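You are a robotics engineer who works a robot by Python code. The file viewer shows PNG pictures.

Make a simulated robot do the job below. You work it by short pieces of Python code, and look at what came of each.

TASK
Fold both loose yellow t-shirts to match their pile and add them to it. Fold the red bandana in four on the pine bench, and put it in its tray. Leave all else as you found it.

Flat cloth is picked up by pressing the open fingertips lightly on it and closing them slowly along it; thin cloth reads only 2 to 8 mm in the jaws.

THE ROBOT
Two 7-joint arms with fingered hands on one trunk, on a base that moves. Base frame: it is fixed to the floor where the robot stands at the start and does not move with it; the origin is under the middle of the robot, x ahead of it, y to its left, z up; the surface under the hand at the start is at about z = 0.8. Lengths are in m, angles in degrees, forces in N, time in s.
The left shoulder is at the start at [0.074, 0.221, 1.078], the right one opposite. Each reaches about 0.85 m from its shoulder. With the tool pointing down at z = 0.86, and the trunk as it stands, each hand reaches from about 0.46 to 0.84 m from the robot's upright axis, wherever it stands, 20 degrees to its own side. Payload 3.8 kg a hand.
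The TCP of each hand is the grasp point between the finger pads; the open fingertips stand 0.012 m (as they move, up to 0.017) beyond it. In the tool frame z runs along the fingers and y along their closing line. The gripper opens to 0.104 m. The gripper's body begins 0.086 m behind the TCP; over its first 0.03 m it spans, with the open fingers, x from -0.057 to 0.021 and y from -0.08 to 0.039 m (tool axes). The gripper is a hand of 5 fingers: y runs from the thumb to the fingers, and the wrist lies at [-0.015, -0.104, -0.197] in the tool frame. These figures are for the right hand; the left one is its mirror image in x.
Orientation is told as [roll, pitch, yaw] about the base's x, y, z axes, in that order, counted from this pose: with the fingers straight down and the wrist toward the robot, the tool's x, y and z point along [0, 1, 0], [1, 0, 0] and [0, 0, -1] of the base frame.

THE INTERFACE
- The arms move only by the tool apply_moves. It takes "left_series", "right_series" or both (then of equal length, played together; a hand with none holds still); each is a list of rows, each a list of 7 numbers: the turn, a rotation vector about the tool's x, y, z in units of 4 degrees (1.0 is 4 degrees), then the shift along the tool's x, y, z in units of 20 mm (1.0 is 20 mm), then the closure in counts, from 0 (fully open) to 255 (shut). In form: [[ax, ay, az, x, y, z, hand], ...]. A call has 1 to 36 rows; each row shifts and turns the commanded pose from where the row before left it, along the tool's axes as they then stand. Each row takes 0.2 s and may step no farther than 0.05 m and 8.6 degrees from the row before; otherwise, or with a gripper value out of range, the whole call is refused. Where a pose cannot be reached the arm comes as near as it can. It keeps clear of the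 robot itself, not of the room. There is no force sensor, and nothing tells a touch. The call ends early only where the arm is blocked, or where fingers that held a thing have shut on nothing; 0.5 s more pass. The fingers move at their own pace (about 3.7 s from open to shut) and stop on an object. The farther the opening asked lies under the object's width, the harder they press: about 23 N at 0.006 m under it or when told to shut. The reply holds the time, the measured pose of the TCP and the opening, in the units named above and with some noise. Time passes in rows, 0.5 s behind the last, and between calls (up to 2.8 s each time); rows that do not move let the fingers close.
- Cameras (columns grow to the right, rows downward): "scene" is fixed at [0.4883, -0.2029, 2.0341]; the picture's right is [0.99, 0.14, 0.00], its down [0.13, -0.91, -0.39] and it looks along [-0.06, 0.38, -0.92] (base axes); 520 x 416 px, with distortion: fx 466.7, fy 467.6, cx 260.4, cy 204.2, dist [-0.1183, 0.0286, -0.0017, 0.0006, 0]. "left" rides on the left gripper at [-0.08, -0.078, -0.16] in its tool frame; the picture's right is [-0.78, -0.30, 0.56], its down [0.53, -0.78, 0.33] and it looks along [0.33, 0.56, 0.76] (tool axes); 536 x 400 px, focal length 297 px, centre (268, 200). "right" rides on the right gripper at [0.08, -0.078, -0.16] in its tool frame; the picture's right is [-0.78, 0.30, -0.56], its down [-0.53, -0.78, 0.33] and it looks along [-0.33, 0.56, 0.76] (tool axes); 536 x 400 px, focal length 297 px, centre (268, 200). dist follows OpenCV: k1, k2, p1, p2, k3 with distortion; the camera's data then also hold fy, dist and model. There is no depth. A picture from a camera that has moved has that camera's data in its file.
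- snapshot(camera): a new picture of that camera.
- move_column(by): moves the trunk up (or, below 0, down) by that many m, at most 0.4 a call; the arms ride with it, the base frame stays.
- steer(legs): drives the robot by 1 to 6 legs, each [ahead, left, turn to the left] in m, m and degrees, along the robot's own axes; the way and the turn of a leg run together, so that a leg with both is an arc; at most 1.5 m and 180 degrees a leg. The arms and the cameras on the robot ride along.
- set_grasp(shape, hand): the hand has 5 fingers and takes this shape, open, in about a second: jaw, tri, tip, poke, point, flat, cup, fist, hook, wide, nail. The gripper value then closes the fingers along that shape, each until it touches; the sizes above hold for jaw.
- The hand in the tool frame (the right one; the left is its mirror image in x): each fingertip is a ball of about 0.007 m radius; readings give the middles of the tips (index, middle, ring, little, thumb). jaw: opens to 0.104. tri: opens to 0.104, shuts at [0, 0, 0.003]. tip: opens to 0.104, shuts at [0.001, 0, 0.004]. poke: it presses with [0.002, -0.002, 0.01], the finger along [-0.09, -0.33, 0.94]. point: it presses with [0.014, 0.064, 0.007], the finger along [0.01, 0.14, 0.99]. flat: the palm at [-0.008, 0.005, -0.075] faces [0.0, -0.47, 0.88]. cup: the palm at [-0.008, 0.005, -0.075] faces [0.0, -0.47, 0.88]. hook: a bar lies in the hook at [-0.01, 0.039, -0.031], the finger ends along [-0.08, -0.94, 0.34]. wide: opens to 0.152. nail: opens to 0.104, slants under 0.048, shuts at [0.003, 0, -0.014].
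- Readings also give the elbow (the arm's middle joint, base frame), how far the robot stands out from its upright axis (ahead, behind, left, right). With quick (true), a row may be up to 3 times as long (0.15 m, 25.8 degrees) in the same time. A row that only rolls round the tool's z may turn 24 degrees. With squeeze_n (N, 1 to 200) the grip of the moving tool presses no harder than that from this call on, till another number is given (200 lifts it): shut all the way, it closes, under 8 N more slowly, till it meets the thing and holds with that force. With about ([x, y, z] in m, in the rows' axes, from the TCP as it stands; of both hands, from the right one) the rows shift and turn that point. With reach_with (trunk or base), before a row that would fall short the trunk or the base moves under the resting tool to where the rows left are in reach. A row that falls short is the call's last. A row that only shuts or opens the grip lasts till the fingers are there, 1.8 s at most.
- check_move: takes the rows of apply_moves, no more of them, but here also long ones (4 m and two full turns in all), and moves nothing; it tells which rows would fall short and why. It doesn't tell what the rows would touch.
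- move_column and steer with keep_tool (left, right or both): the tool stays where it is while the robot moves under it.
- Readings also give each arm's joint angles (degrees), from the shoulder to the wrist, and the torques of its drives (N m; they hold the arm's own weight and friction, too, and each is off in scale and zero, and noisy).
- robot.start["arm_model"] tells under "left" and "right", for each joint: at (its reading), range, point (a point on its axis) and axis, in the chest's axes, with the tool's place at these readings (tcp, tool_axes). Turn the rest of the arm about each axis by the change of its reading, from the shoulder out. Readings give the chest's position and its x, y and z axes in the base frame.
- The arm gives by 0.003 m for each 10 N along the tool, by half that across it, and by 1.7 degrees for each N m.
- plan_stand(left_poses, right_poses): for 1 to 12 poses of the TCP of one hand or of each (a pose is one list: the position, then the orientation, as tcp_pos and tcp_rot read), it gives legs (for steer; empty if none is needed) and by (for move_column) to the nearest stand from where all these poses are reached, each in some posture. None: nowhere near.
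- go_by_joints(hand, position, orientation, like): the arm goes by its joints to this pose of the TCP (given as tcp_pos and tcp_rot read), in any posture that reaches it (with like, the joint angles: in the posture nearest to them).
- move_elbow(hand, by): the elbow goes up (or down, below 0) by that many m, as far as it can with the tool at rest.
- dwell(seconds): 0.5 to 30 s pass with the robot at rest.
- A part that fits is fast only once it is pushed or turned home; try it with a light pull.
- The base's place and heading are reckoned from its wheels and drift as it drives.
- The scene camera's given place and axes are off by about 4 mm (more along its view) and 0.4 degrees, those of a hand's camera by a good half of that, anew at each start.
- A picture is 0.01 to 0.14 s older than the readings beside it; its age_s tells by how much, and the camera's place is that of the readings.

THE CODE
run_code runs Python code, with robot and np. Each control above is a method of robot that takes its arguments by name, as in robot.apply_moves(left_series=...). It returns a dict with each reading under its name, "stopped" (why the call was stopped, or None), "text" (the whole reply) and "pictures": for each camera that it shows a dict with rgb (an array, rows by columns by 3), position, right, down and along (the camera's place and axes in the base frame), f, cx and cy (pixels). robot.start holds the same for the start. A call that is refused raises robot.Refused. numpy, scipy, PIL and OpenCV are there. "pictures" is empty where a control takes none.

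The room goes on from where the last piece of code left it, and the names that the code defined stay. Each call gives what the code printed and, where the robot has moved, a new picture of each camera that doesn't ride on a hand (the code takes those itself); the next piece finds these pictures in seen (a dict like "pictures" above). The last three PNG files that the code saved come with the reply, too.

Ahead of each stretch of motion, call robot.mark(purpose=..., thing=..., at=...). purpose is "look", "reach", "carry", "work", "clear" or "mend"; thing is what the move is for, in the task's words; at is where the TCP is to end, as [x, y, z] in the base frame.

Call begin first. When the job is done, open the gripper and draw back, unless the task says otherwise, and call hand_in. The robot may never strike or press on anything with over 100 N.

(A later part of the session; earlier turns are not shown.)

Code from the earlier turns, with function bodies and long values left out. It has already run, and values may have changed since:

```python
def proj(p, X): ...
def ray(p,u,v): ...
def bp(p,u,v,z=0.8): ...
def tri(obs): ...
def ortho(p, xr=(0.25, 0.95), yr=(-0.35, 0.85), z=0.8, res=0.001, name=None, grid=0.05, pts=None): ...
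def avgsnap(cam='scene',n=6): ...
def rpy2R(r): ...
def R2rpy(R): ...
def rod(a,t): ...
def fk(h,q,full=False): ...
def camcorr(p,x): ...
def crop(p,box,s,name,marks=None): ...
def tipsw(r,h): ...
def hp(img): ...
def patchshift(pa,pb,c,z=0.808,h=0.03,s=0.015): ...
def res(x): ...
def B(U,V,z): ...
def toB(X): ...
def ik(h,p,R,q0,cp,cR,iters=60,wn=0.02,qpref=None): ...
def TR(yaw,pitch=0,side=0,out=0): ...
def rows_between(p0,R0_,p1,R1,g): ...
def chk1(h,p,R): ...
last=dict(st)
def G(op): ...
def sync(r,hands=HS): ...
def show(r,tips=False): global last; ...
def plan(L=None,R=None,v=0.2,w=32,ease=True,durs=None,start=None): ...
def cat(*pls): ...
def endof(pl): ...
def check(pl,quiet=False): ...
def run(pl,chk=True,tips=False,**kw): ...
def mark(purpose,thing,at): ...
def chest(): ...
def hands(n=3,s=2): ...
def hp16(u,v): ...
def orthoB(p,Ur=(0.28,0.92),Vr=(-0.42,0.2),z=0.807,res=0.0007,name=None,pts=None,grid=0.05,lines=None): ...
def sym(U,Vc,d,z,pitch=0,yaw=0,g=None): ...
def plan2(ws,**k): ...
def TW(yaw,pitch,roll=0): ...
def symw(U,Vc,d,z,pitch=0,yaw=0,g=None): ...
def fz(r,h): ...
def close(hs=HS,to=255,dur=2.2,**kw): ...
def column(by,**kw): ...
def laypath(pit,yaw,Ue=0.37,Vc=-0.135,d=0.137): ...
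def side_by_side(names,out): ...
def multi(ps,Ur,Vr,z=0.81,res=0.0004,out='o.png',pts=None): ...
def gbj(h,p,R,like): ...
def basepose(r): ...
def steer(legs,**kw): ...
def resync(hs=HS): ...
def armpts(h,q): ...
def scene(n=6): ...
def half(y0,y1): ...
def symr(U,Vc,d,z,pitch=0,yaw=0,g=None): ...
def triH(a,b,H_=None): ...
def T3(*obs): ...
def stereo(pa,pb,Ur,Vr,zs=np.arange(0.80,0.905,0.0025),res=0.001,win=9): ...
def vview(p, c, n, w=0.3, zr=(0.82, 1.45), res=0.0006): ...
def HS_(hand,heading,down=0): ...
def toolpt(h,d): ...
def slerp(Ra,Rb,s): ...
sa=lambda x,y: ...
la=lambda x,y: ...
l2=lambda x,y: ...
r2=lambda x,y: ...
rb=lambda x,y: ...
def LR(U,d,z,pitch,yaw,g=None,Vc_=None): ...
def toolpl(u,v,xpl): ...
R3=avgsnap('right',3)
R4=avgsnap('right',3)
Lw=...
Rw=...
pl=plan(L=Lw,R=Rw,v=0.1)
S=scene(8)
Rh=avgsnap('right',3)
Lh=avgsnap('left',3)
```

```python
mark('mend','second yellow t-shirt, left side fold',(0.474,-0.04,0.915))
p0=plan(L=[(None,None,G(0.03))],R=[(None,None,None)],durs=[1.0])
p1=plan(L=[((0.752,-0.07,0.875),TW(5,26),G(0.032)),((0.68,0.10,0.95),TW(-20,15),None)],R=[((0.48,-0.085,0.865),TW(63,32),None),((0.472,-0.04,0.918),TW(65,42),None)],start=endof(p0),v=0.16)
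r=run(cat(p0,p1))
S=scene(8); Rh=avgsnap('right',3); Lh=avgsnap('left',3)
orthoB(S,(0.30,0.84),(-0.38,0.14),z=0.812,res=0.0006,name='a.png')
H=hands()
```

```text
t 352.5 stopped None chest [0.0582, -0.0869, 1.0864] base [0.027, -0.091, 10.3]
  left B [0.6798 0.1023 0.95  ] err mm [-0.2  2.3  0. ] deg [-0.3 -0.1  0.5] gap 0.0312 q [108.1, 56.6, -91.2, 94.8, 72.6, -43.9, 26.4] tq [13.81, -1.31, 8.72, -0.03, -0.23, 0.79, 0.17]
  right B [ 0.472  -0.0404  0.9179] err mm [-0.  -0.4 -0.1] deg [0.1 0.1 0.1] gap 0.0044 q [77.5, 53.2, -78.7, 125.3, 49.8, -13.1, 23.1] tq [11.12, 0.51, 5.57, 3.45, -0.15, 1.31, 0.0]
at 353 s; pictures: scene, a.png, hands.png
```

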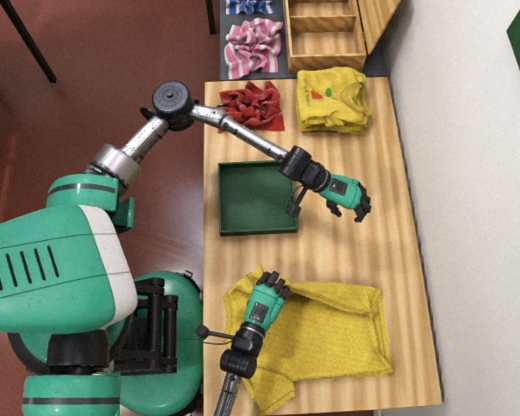

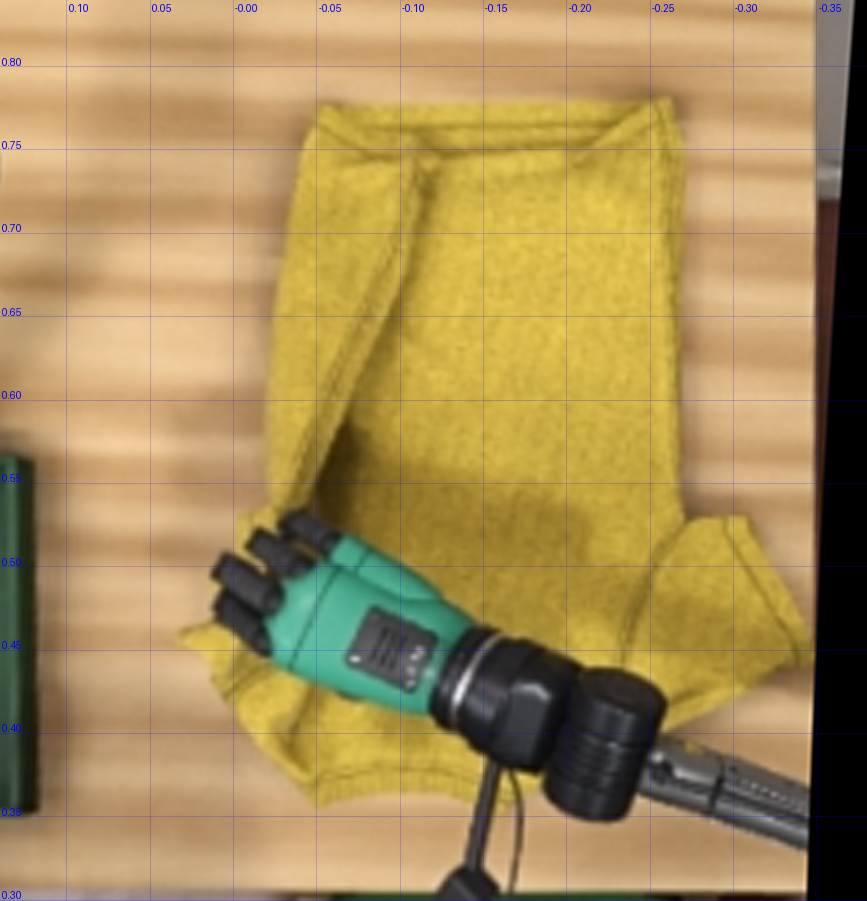

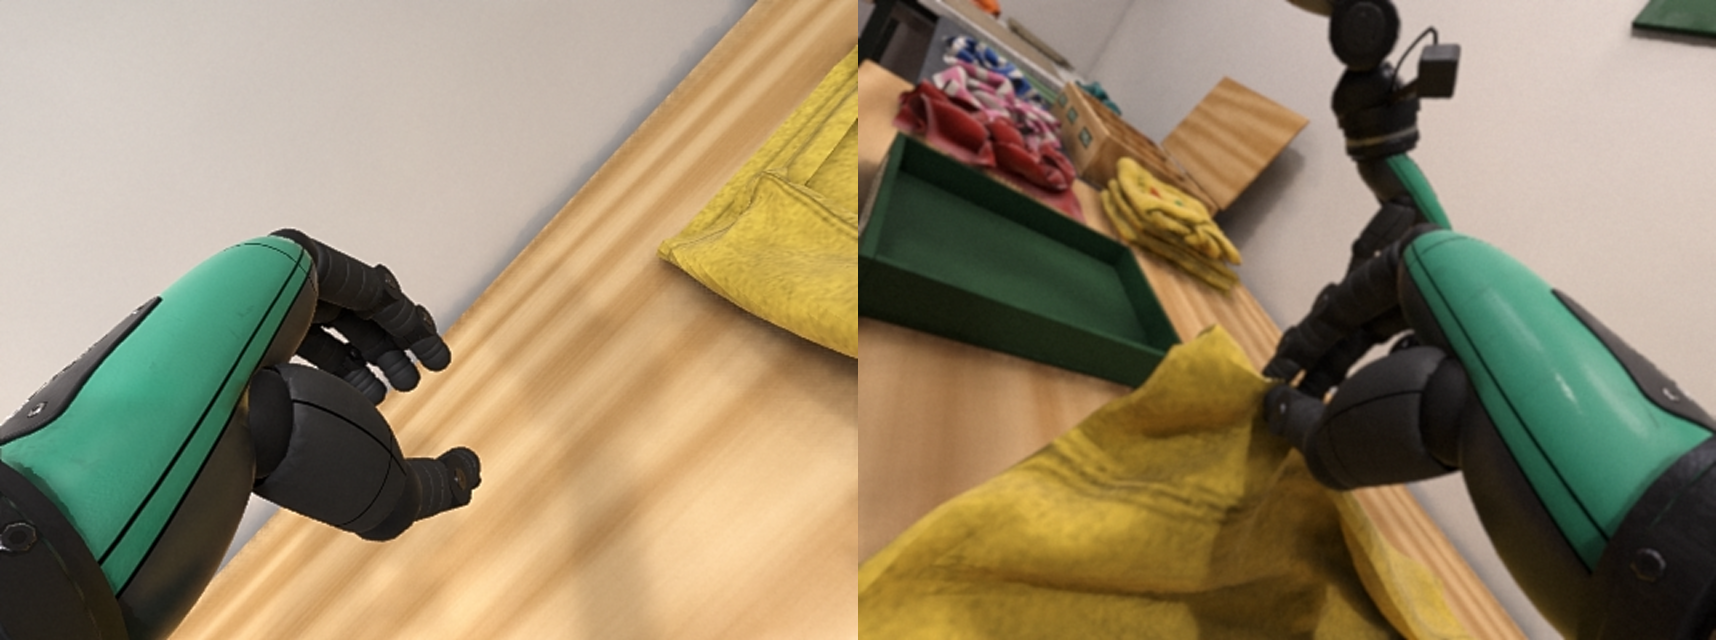

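```python
mark('work','second yellow t-shirt, left side fold',(0.476,-0.112,0.848))
pl=plan(R=[((0.474,-0.085,0.895),TW(68,47),None),((0.476,-0.112,0.85),TW(70,52),None)],v=0.1)
r=run(pl)
print(armpts('right',last['right_joint angles']))
S=scene(6)
orthoB(S,(0.30,0.84),(-0.38,0.14),z=0.812,res=0.0006,name='a.png')
H=hands()
```

```text
t 354.7 stopped None chest [0.0582, -0.087, 1.0864] base [0.027, -0.0909, 10.3]
  left B [0.6799 0.1019 0.95  ] err mm [-0.1  1.9  0. ] deg [-0.3 -0.1  0.4] gap 0.0312 q [108.1, 56.6, -91.2, 94.7, 72.5, -44.0, 26.5] tq [14.04, -0.84, 8.49, -0.2, -0.27, 0.83, 0.18]
  right B [ 0.4761 -0.112   0.85  ] err mm [ 0.1 -0.   0. ] deg [0.4 0.1 0.3] gap 0.0044 q [95.1, 60.2, -114.3, 114.8, 47.7, 26.7, 22.0] tq [11.59, 0.11, 5.23, 3.49, 0.18, 1.12, 0.04]
[[ 0.078 -0.318  1.078]
 [ 0.242 -0.559  1.043]
 [ 0.415 -0.324  0.891]]
at 355 s; pictures: scene, a.png, hands.png
```

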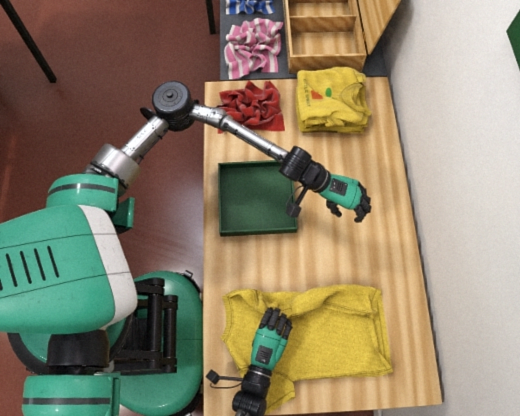

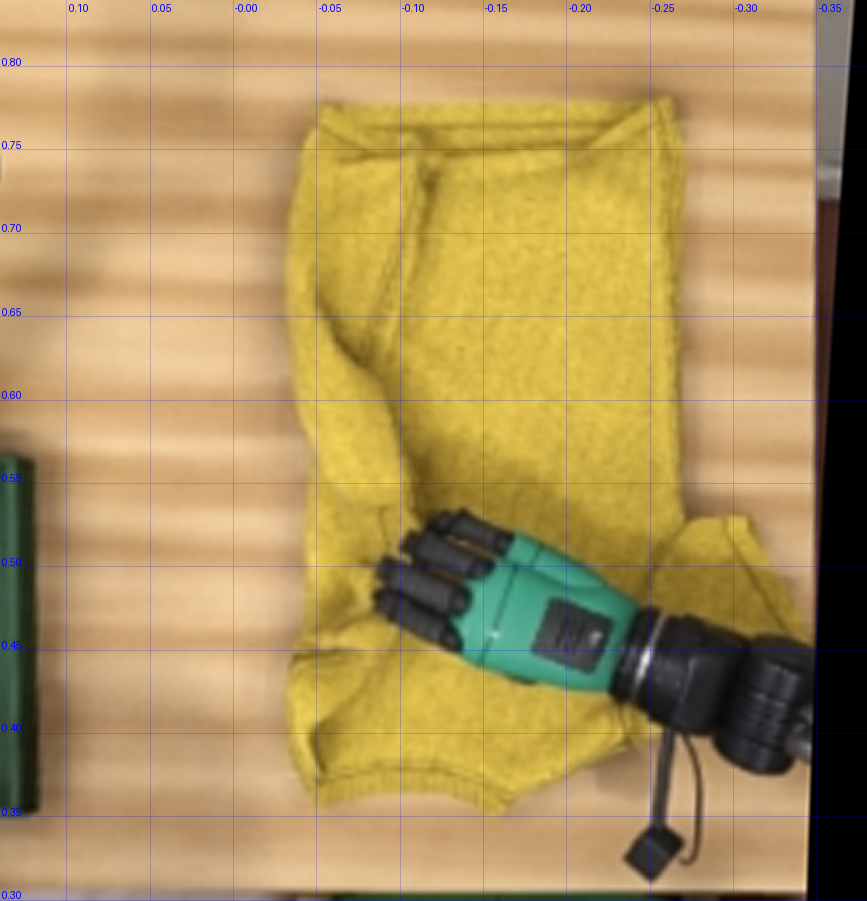

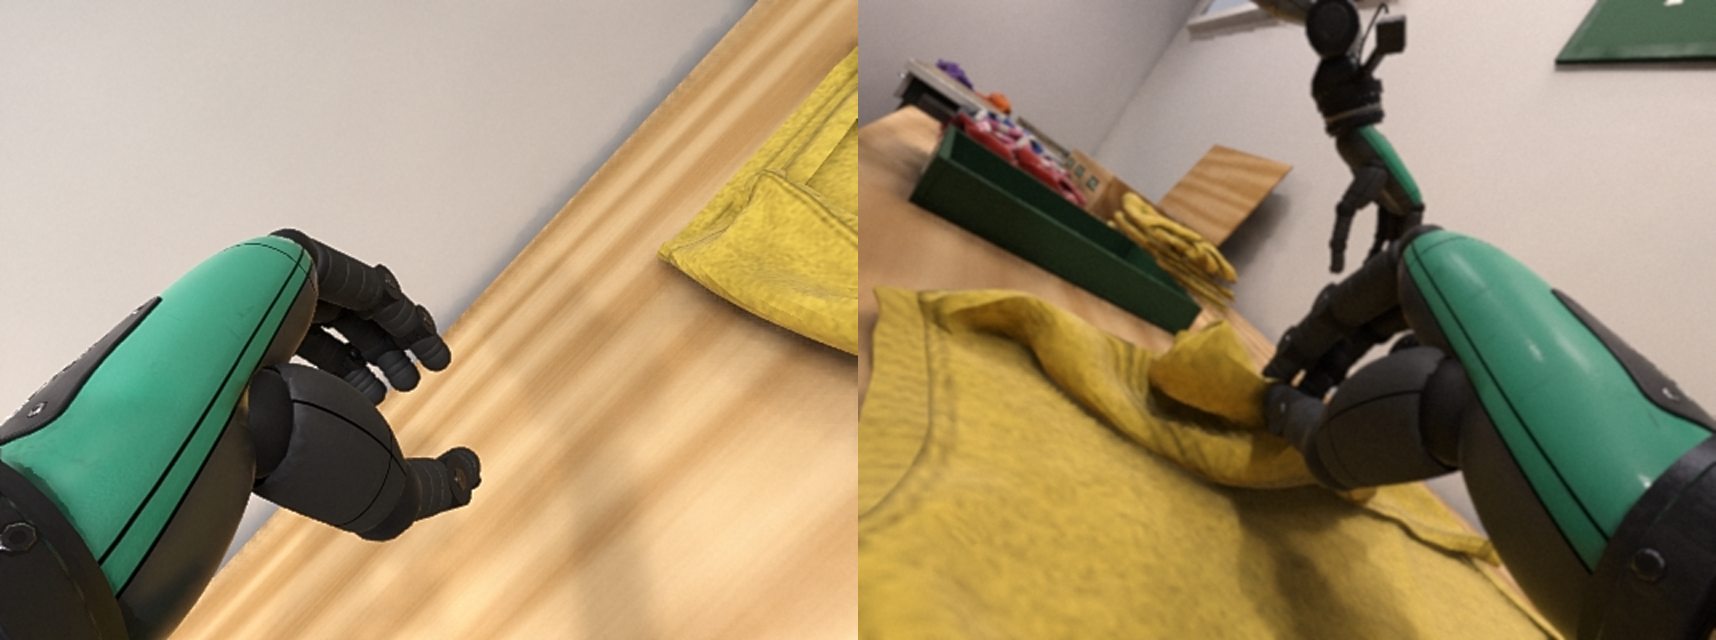

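```python
p0=plan(R=[((0.474,-0.116,0.852),None,G(0.035))],durs=[1.1])
p1=plan(R=[((0.462,-0.15,0.875),TW(68,42),G(0.04)),((0.455,-0.15,0.915),TW(65,22),G(0.04))],start=endof(p0),v=0.12)
r=run(cat(p0,p1))
S=scene(8); Rh=avgsnap('right',4)
orthoB(S,(0.30,0.84),(-0.38,0.14),z=0.812,res=0.0006,name='a.png')
crop(Rh,(0,100,340,400),4,'b.png')
```

```text
t 360.3 stopped None chest [0.0581, -0.0873, 1.0871] base [0.027, -0.0909, 10.3]
  left B [0.6799 0.1018 0.9506] err mm [-0.1  1.8  0.6] deg [-0.3 -0.1  0.4] gap 0.0312 q [108.1, 56.6, -91.2, 94.7, 72.5, -44.0, 26.5] tq [13.58, -1.35, 8.13, -0.29, -0.32, 0.9, 0.18]
  right B [ 0.4553 -0.151   0.9152] err mm [ 0.3 -1.   0.2] deg [0.1 0.1 0.1] gap 0.0392 q [151.8, 54.8, -147.0, 129.5, -26.3, 7.9, 125.9] tq [9.91, -3.61, 4.67, -1.09, 0.17, -0.77, -0.04]
at 360 s; pictures: scene, a.png, b.png
```

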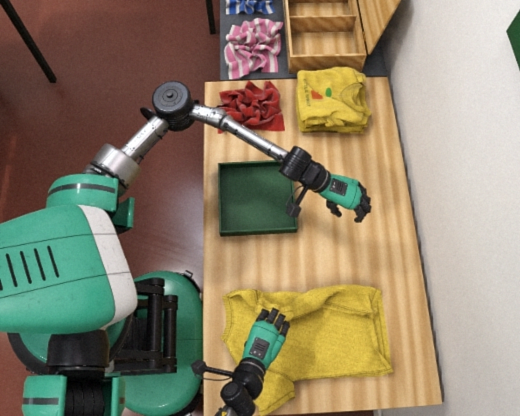

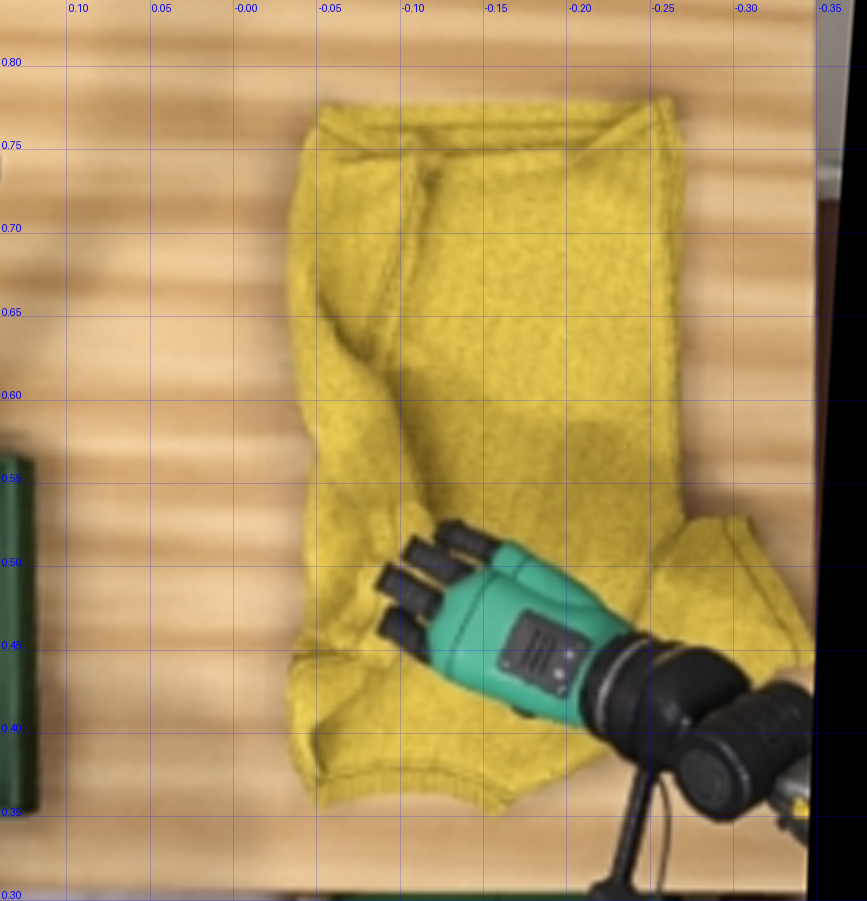

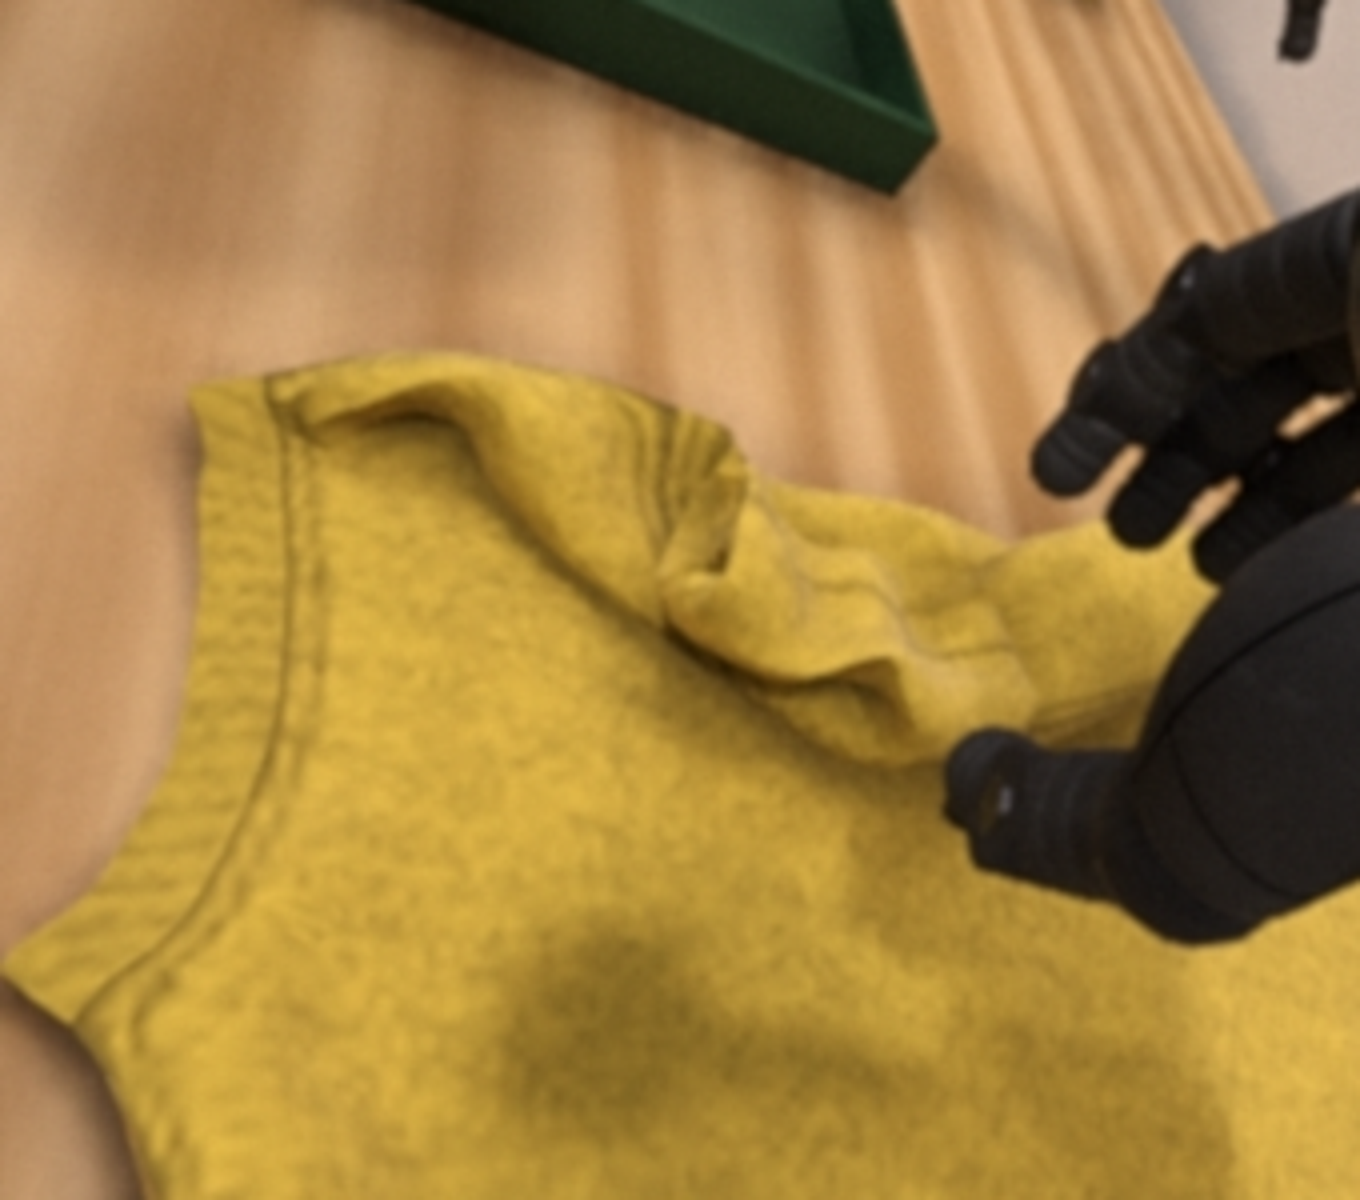

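```python
R1=Rh
mark('mend','left sleeve of the second yellow t-shirt',(0.455,-0.075,0.91))
r=gbj('right',B(0.455,-0.075,0.912),TW(62,8),[98,40,-92,115,65,-40,22])
S=scene(8); R2=avgsnap('right',4)
orthoB(S,(0.33,0.62),(-0.2,0.04),z=0.83,res=0.0003,name='a.png')
crop(R2,(0,100,340,400),4,'b.png')
```

```text
t 363.7 stopped None chest [0.0582, -0.0872, 1.0869] base [0.027, -0.0909, 10.3]
  left B [0.68   0.1018 0.9499] err mm [-0.   1.8 -0.1] deg [-0.3 -0.1  0.4] gap 0.0312 q [108.1, 56.5, -91.2, 94.7, 72.5, -44.0, 26.5] tq [14.06, -0.65, 8.53, -0.03, -0.26, 0.83, 0.18]
  right B [ 0.4554 -0.0749  0.9123] err mm [0.4 0.1 0.3] deg [ 0.2 -0.   0.2] gap 0.0392 q [104.4, 46.0, -88.8, 122.8, 78.4, -48.3, 19.7] tq [12.64, -1.12, 5.98, 0.59, -0.26, 0.86, -0.02]
at 364 s; pictures: scene, a.png, b.png
```

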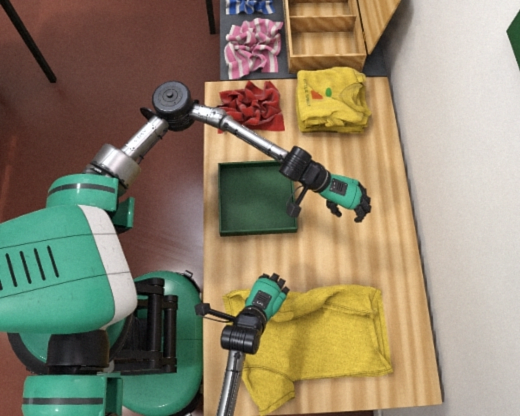

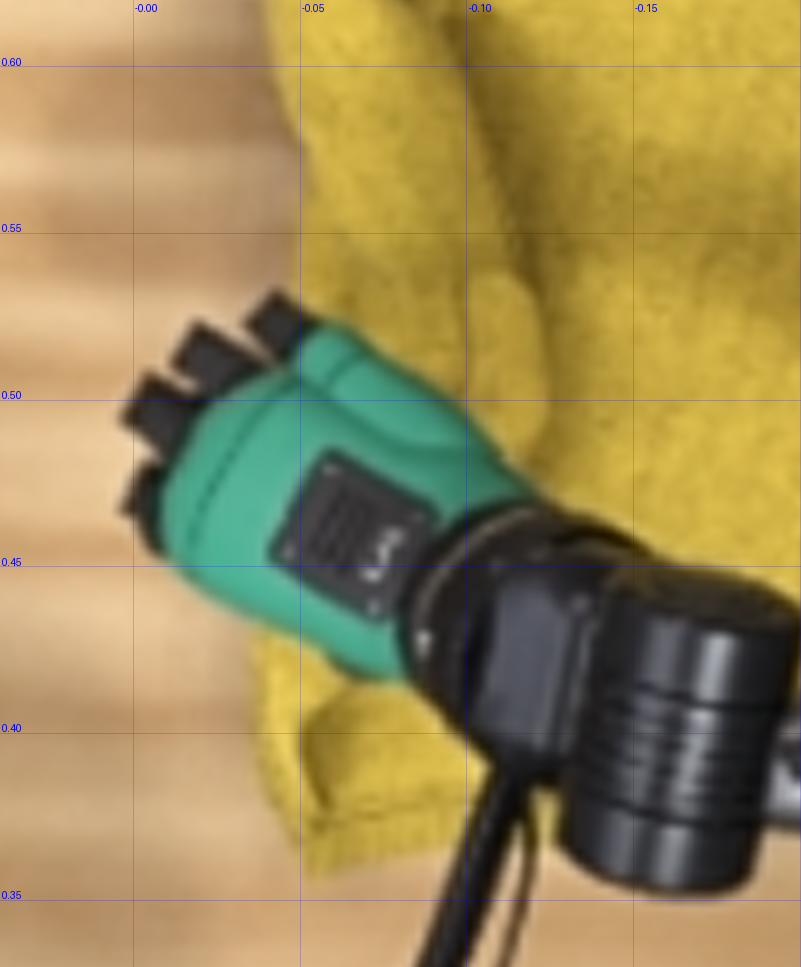

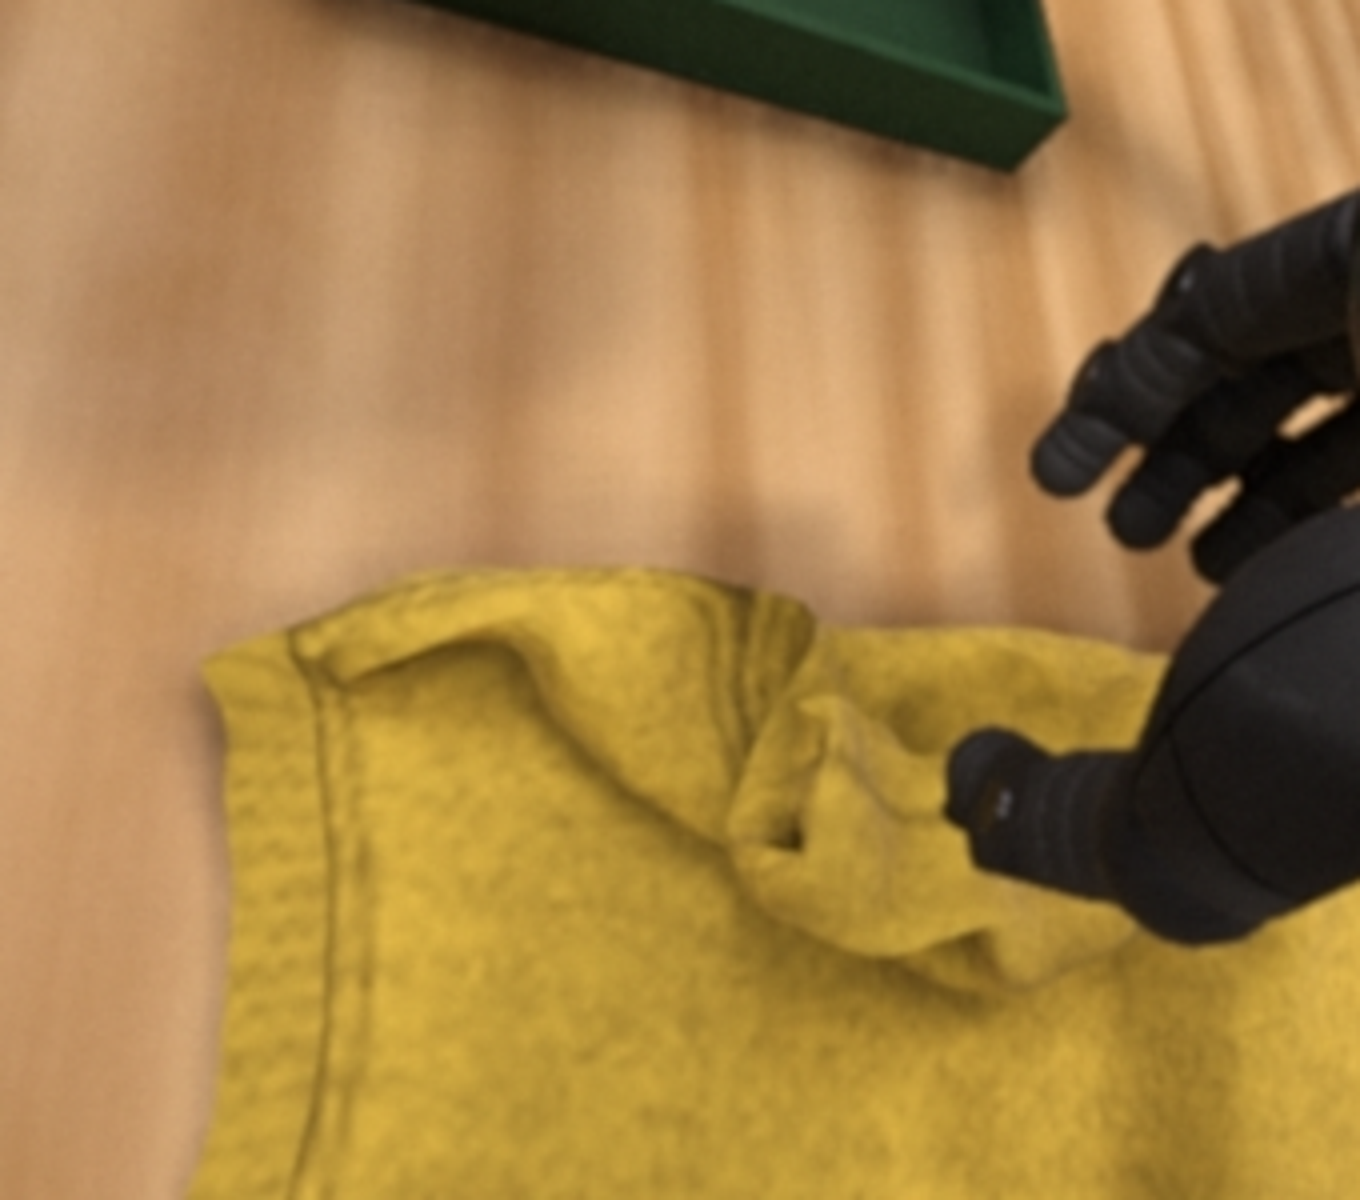

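```python
a=lambda x,y:(R1,x/4-0.5,100+y/4-0.5)
b=lambda x,y:(R2,x/4-0.5,100+y/4-0.5)
for n,p,q in [('tip',(735,465),(815,703)),('notch',(722,570),(800,848)),('curl',(662,582),(730,838)),('pleat',(890,658),(985,932)),('seam top',(680,410),(757,592)),('collar tip',(190,387),(203,662)),('hollow',(440,400),(490,640)),('stitch',(815,585),(900,815))]:
    print(n,T3(a(*p),b(*q)))
crop(R1,(140,190,280,310),8,'a.png')
crop(R2,(160,235,300,355),8,'b.png')
```

```text
tip (array([ 0.447, -0.068,  0.844]), [(np.float64(0.6), np.float64(0.0)), (np.float64(-0.6), np.float64(-0.0))])
notch (array([ 0.443, -0.095,  0.84 ]), [(np.float64(0.8), np.float64(0.0)), (np.float64(-0.9), np.float64(-0.0))])
curl (array([ 0.437, -0.09 ,  0.825]), [(np.float64(0.0), np.float64(-0.0)), (np.float64(-0.0), np.float64(-0.0))])
pleat (array([ 0.479, -0.115,  0.845]), [(np.float64(0.7), np.float64(-0.0)), (np.float64(-0.7), np.float64(-0.0))])
seam top (array([ 0.444, -0.04 ,  0.827]), [(np.float64(0.4), np.float64(0.0)), (np.float64(-0.5), np.float64(-0.0))])
collar tip (array([ 0.349, -0.051,  0.812]), [(np.float64(0.6), np.float64(0.1)), (np.float64(-0.7), np.float64(-0.1))])
hollow (array([ 0.392, -0.05 ,  0.823]), [(np.float64(1.3), np.float64(0.2)), (np.float64(-1.4), np.float64(-0.1))])
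stitch (array([ 0.471, -0.089,  0.832]), [(np.float64(-0.0), np.float64(-0.0)), (np.float64(0.0), np.float64(-0.0))])
at 364 s; pictures: a.png, b.png
```

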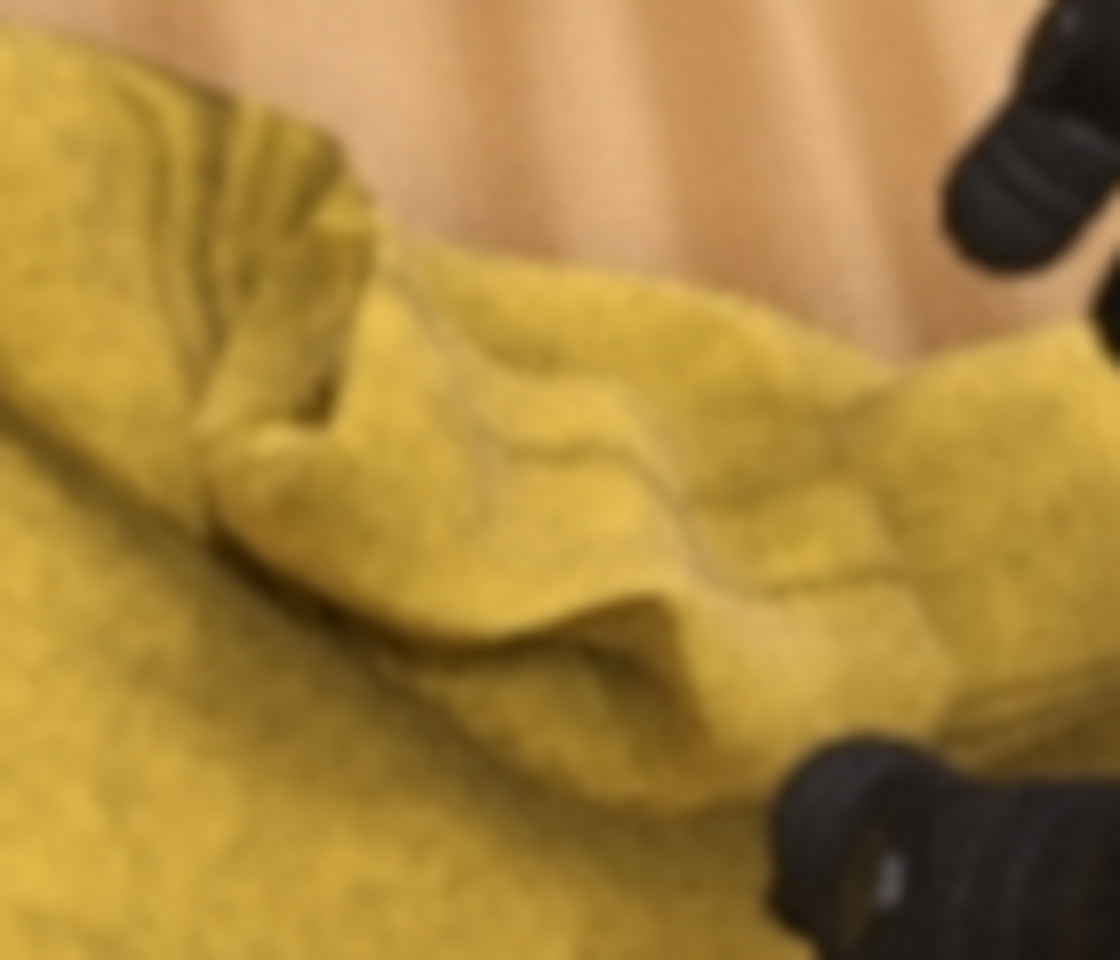

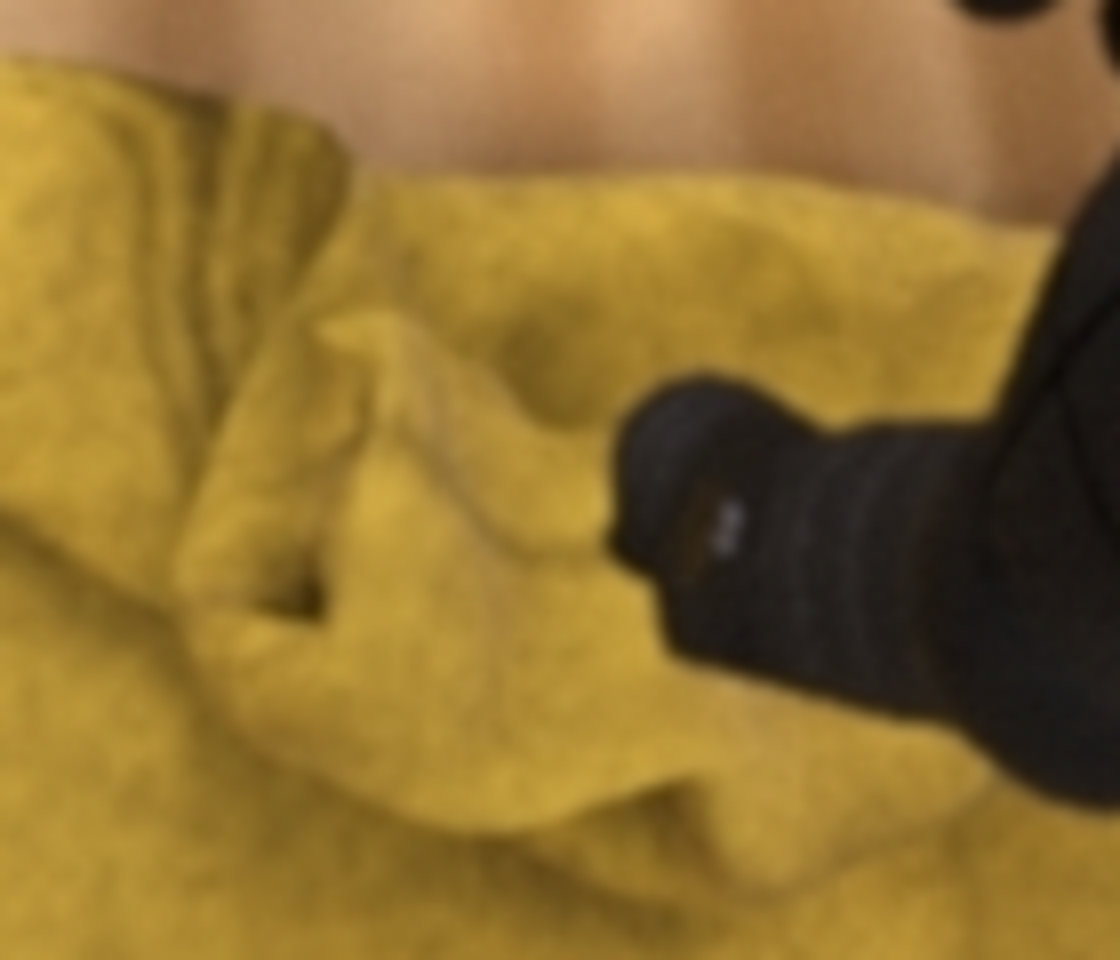

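```python
pl=plan(R=[((0.457,-0.077,0.865),TW(70,2),G(0.032)),((0.457,-0.078,0.839),TW(70,0),None)],v=0.08)
r=run(pl)
R3=avgsnap('right',3)
r=close(['right'],dur=1.8)
R4=avgsnap('right',3)
crop(R3,(130,150,380,360),4,'a.png')
crop(R4,(130,150,380,360),4,'b.png')
```

```text
t 365.6 stopped None chest [0.0583, -0.0871, 1.0862] base [0.027, -0.0909, 10.3]
  left B [0.68   0.1017 0.95  ] err mm [-0.   1.7  0. ] deg [-0.3 -0.1  0.4] gap 0.0312 q [108.2, 56.6, -91.2, 94.7, 72.5, -44.0, 26.5] tq [14.16, -0.51, 8.51, -0.07, -0.28, 0.84, 0.18]
  right B [ 0.4573 -0.0778  0.8388] err mm [ 0.3  0.2 -0.2] deg [0.2 0.  0.1] gap 0.033 q [100.1, 40.5, -94.0, 114.8, 82.3, -48.9, 5.5] tq [13.54, -0.84, 5.89, 1.42, -0.16, 0.74, 0.06]
t 369.1 stopped None chest [0.0584, -0.0871, 1.0862] base [0.027, -0.0909, 10.3]
  left B [0.68   0.1018 0.9498] err mm [-0.   1.8 -0.2] deg [-0.3 -0.1  0.4] gap 0.0312 q [108.2, 56.6, -91.2, 94.7, 72.5, -44.0, 26.5] tq [14.08, -0.77, 8.56, -0.1, -0.25, 0.82, 0.18]
     tips [[-0.006, 0.0229, 0.0038], [0.0101, 0.0229, 0.0043], [0.0281, 0.0243, 0.0001], [0.0422, 0.0254, -0.0121], [0.0006, -0.0238, 0.0031]]
  right B [ 0.4576 -0.078   0.8391] err mm [ 0.6 -0.   0.1] deg [ 0.2 -0.1  0.1] gap 0.0 q [100.2, 40.6, -94.0, 114.8, 82.3, -48.9, 5.5] tq [13.12, -0.53, 6.02, 1.62, -0.1, 0.82, 0.01]
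     tips [[0.006, 0.0022, 0.0046], [-0.0132, 0.0012, 0.0043], [-0.0277, 0.0006, 0.0001], [-0.0428, 0.0009, -0.012], [-0.0026, 0.0014, 0.0016]]
at 370 s; pictures: scene, a.png, b.png
```

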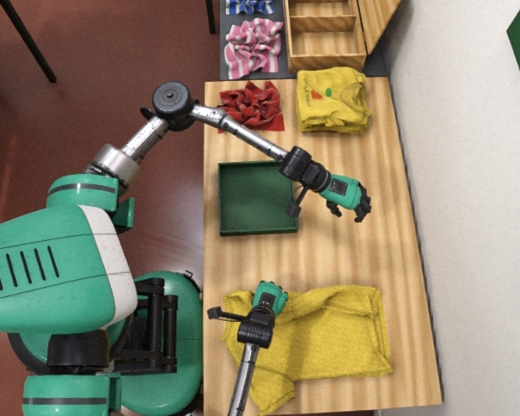

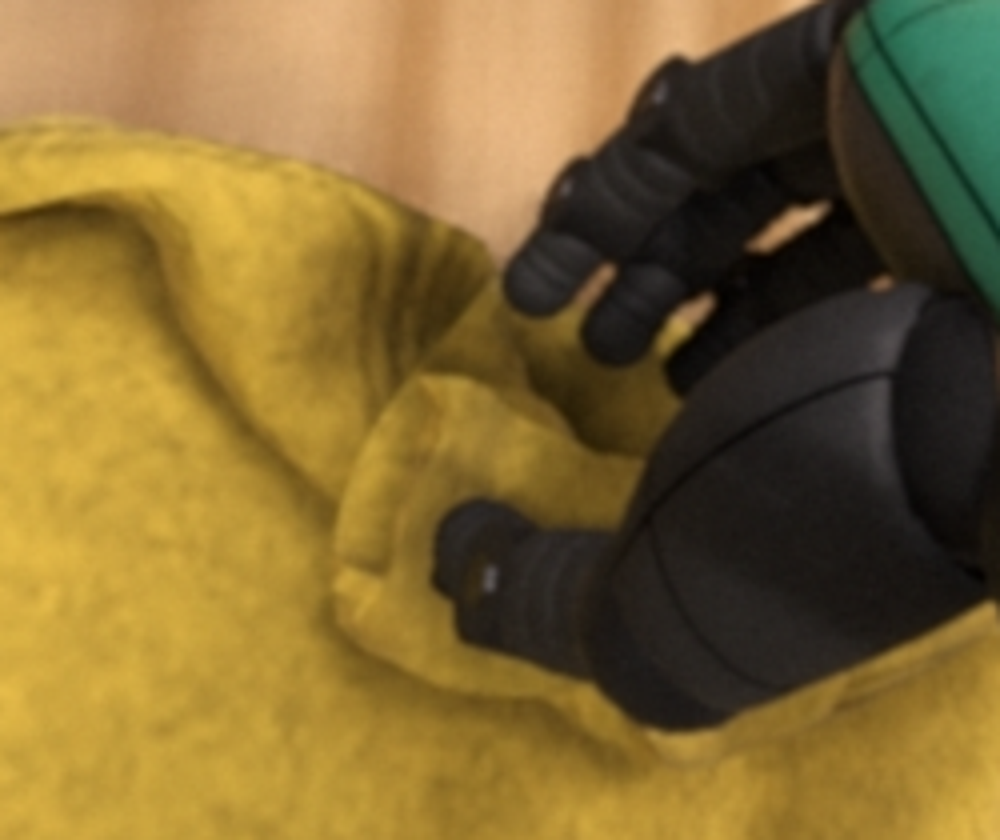

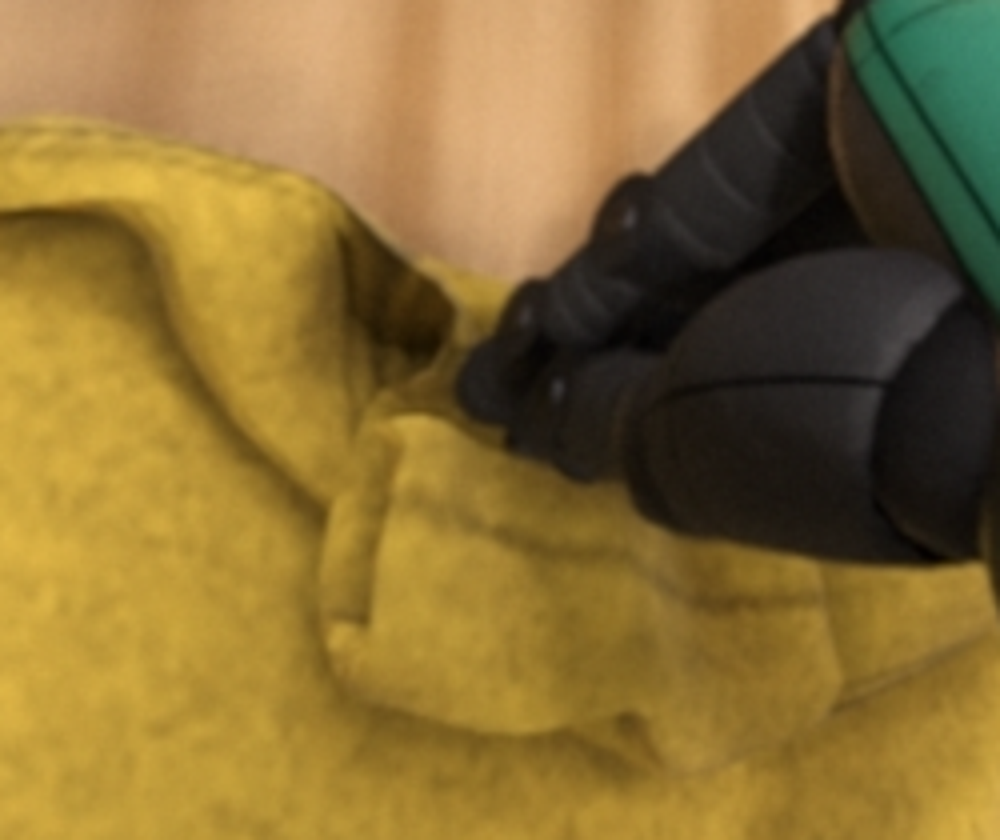

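```python
print(robot.start['arm_model']['right']['range'])
pl=plan(R=[((0.457,-0.075,0.868),TW(68,-18),G(0.034))],durs=[1.2])
r=run(pl)
R5=avgsnap('right',4)
crop(R5,(130,150,380,400),4,'a.png')
```

```text
[[-66.0, 170.0], [-23.0, 147.0], [-147.0, 147.0], [2.0, 144.0], [-164.0, 164.0], [-115.0, 115.0], [-172.0, 172.0]]
t 374.4 stopped None chest [0.0584, -0.0871, 1.0862] base [0.027, -0.0909, 10.3]
  left B [0.68   0.1018 0.9498] err mm [-0.   1.8 -0.2] deg [-0.3 -0.1  0.4] gap 0.0312 q [108.2, 56.6, -91.2, 94.7, 72.5, -44.0, 26.5] tq [14.05, -0.68, 8.62, -0.11, -0.27, 0.82, 0.16]
  right B [ 0.4572 -0.0748  0.8685] err mm [0.2 0.2 0.5] deg [ 0.1 -0.1 -0.1] gap 0.0341 q [107.8, 27.2, -93.4, 104.1, 91.0, -69.1, 8.7] tq [13.86, -0.11, 6.13, 0.62, -0.13, 0.49, 0.01]
at 374 s; pictures: scene, a.png
```

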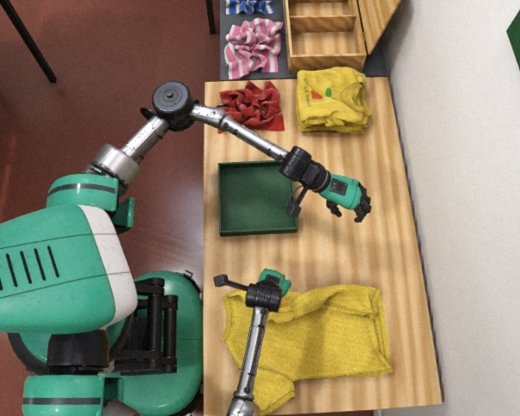

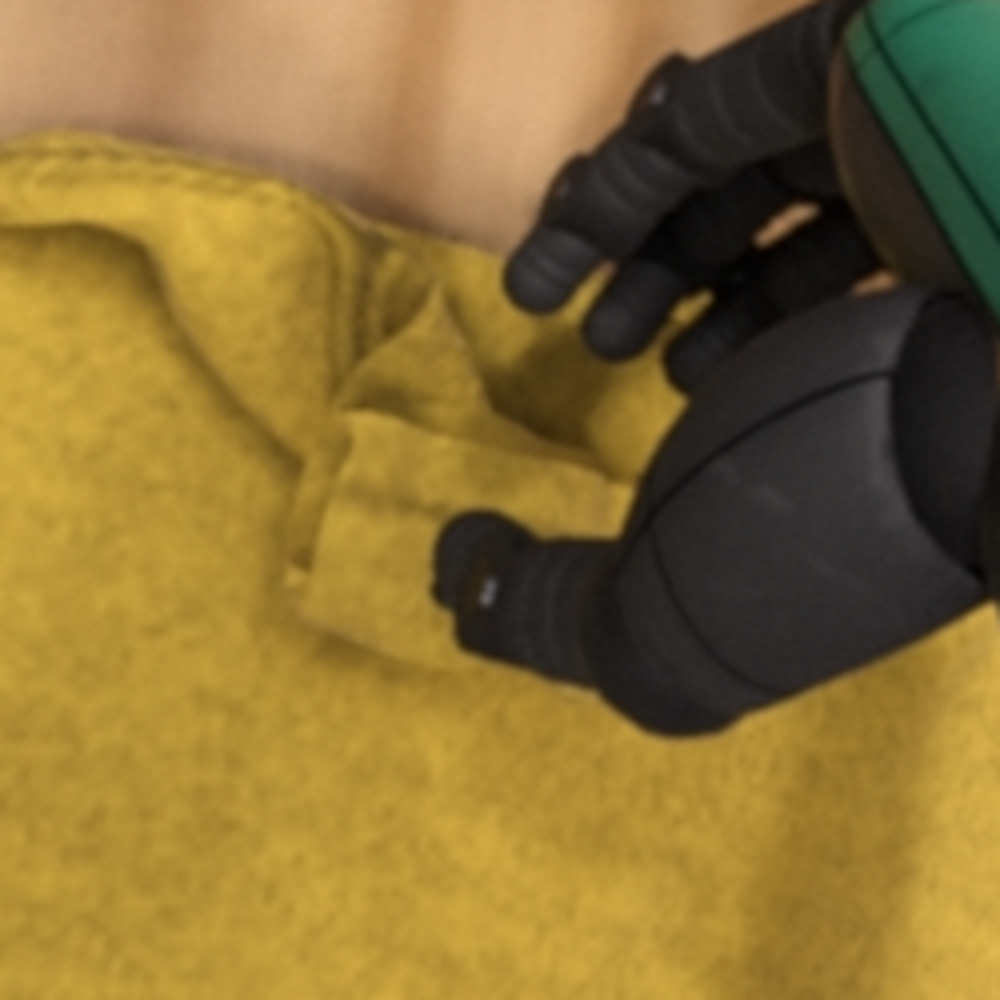

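```python
a=lambda x,y:(R4,130+x/4-0.5,150+y/4-0.5)
b=lambda x,y:(R5,130+x/4-0.5,150+y/4-0.5)
for n,p,q in [('tip',(395,420),(350,412)),('corner',(330,630),(287,573)),('under peak',(458,305),(440,290)),('stitch end',(400,487),(342,483))]:
    print(n,T3(a(*p),b(*q)))
for z in (0.825,0.83,0.835,0.84):
    print(z,[np.round(toB(bp(R5,130+x/4,150+y/4,z))[:2],3) for x,y in [(350,412),(480,445),(580,465),(570,390)]])
```

```text
tip (array([ 0.439, -0.077,  0.828]), [(np.float64(0.4), np.float64(0.2)), (np.float64(-0.3), np.float64(-0.2))])
corner (array([ 0.436, -0.109,  0.818]), [(np.float64(0.1), np.float64(0.1)), (np.float64(-0.1), np.float64(-0.0))])
under peak (array([ 0.457, -0.051,  0.816]), [(np.float64(1.1), np.float64(0.7)), (np.float64(-1.0), np.float64(-0.7))])
stitch end (array([ 0.438, -0.089,  0.835]), [(np.float64(0.6), np.float64(0.4)), (np.float64(-0.5), np.float64(-0.4))])
0.825 [array([ 0.441, -0.078]), array([ 0.469, -0.082]), array([ 0.491, -0.083]), array([ 0.487, -0.069])]
0.83 [array([ 0.44 , -0.078]), array([ 0.467, -0.081]), array([ 0.489, -0.083]), array([ 0.484, -0.069])]
0.835 [array([ 0.438, -0.078]), array([ 0.464, -0.081]), array([ 0.486, -0.083]), array([ 0.482, -0.069])]
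0.84 [array([ 0.437, -0.077]), array([ 0.462, -0.081]), array([ 0.483, -0.082]), array([ 0.479, -0.069])]
at 374 s; pictures: none, as the robot has not moved
```

```python
p0=plan(R=[((0.452,-0.084,0.845),TW(75,-24),None),((0.452,-0.086,0.832),TW(75,-24),None)],v=0.06)
p1=plan(R=[((0.451,-0.092,0.831),None,255)],durs=[1.8],start=endof(p0))
r=run(p0)
R3=avgsnap('right',2)
r=run(p1)
R4=avgsnap('right',3)
crop(R3,(130,150,380,360),4,'a.png')
crop(R4,(130,150,380,360),4,'b.png')
```

```text
t 375.9 stopped None chest [0.0576, -0.087, 1.088] base [0.027, -0.0909, 10.3]
  left B [0.6799 0.1019 0.9498] err mm [-0.1  1.9 -0.2] deg [-0.3 -0.1  0.4] gap 0.0312 q [107.9, 56.5, -91.3, 94.6, 72.4, -43.8, 26.5] tq [14.4, -0.39, 8.54, -0.02, -0.26, 0.85, 0.18]
  right B [ 0.4517 -0.0857  0.8322] err mm [-0.3  0.3  0.2] deg [-0.1  0.1  0.1] gap 0.0341 q [105.7, 24.5, -97.1, 101.2, 91.3, -70.6, 1.2] tq [13.98, 0.0, 5.74, 1.08, -0.12, 0.44, -0.01]
t 379.2 stopped None chest [0.0578, -0.0871, 1.0879] base [0.027, -0.0909, 10.3]
  left B [0.68   0.1018 0.9498] err mm [-0.   1.8 -0.2] deg [-0.3 -0.1  0.4] gap 0.0312 q [107.9, 56.5, -91.3, 94.6, 72.4, -43.8, 26.5] tq [14.19, -0.86, 8.53, -0.13, -0.27, 0.82, 0.17]
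  right B [ 0.451  -0.0921  0.8308] err mm [ 0.  -0.1 -0.2] deg [-0.1  0.   0.1] gap 0.002 q [105.6, 25.7, -97.2, 102.1, 91.1, -70.5, 0.9] tq [14.09, -0.34, 5.85, 0.81, -0.07, 0.32, 0.02]
at 379 s; pictures: scene, a.png, b.png
```

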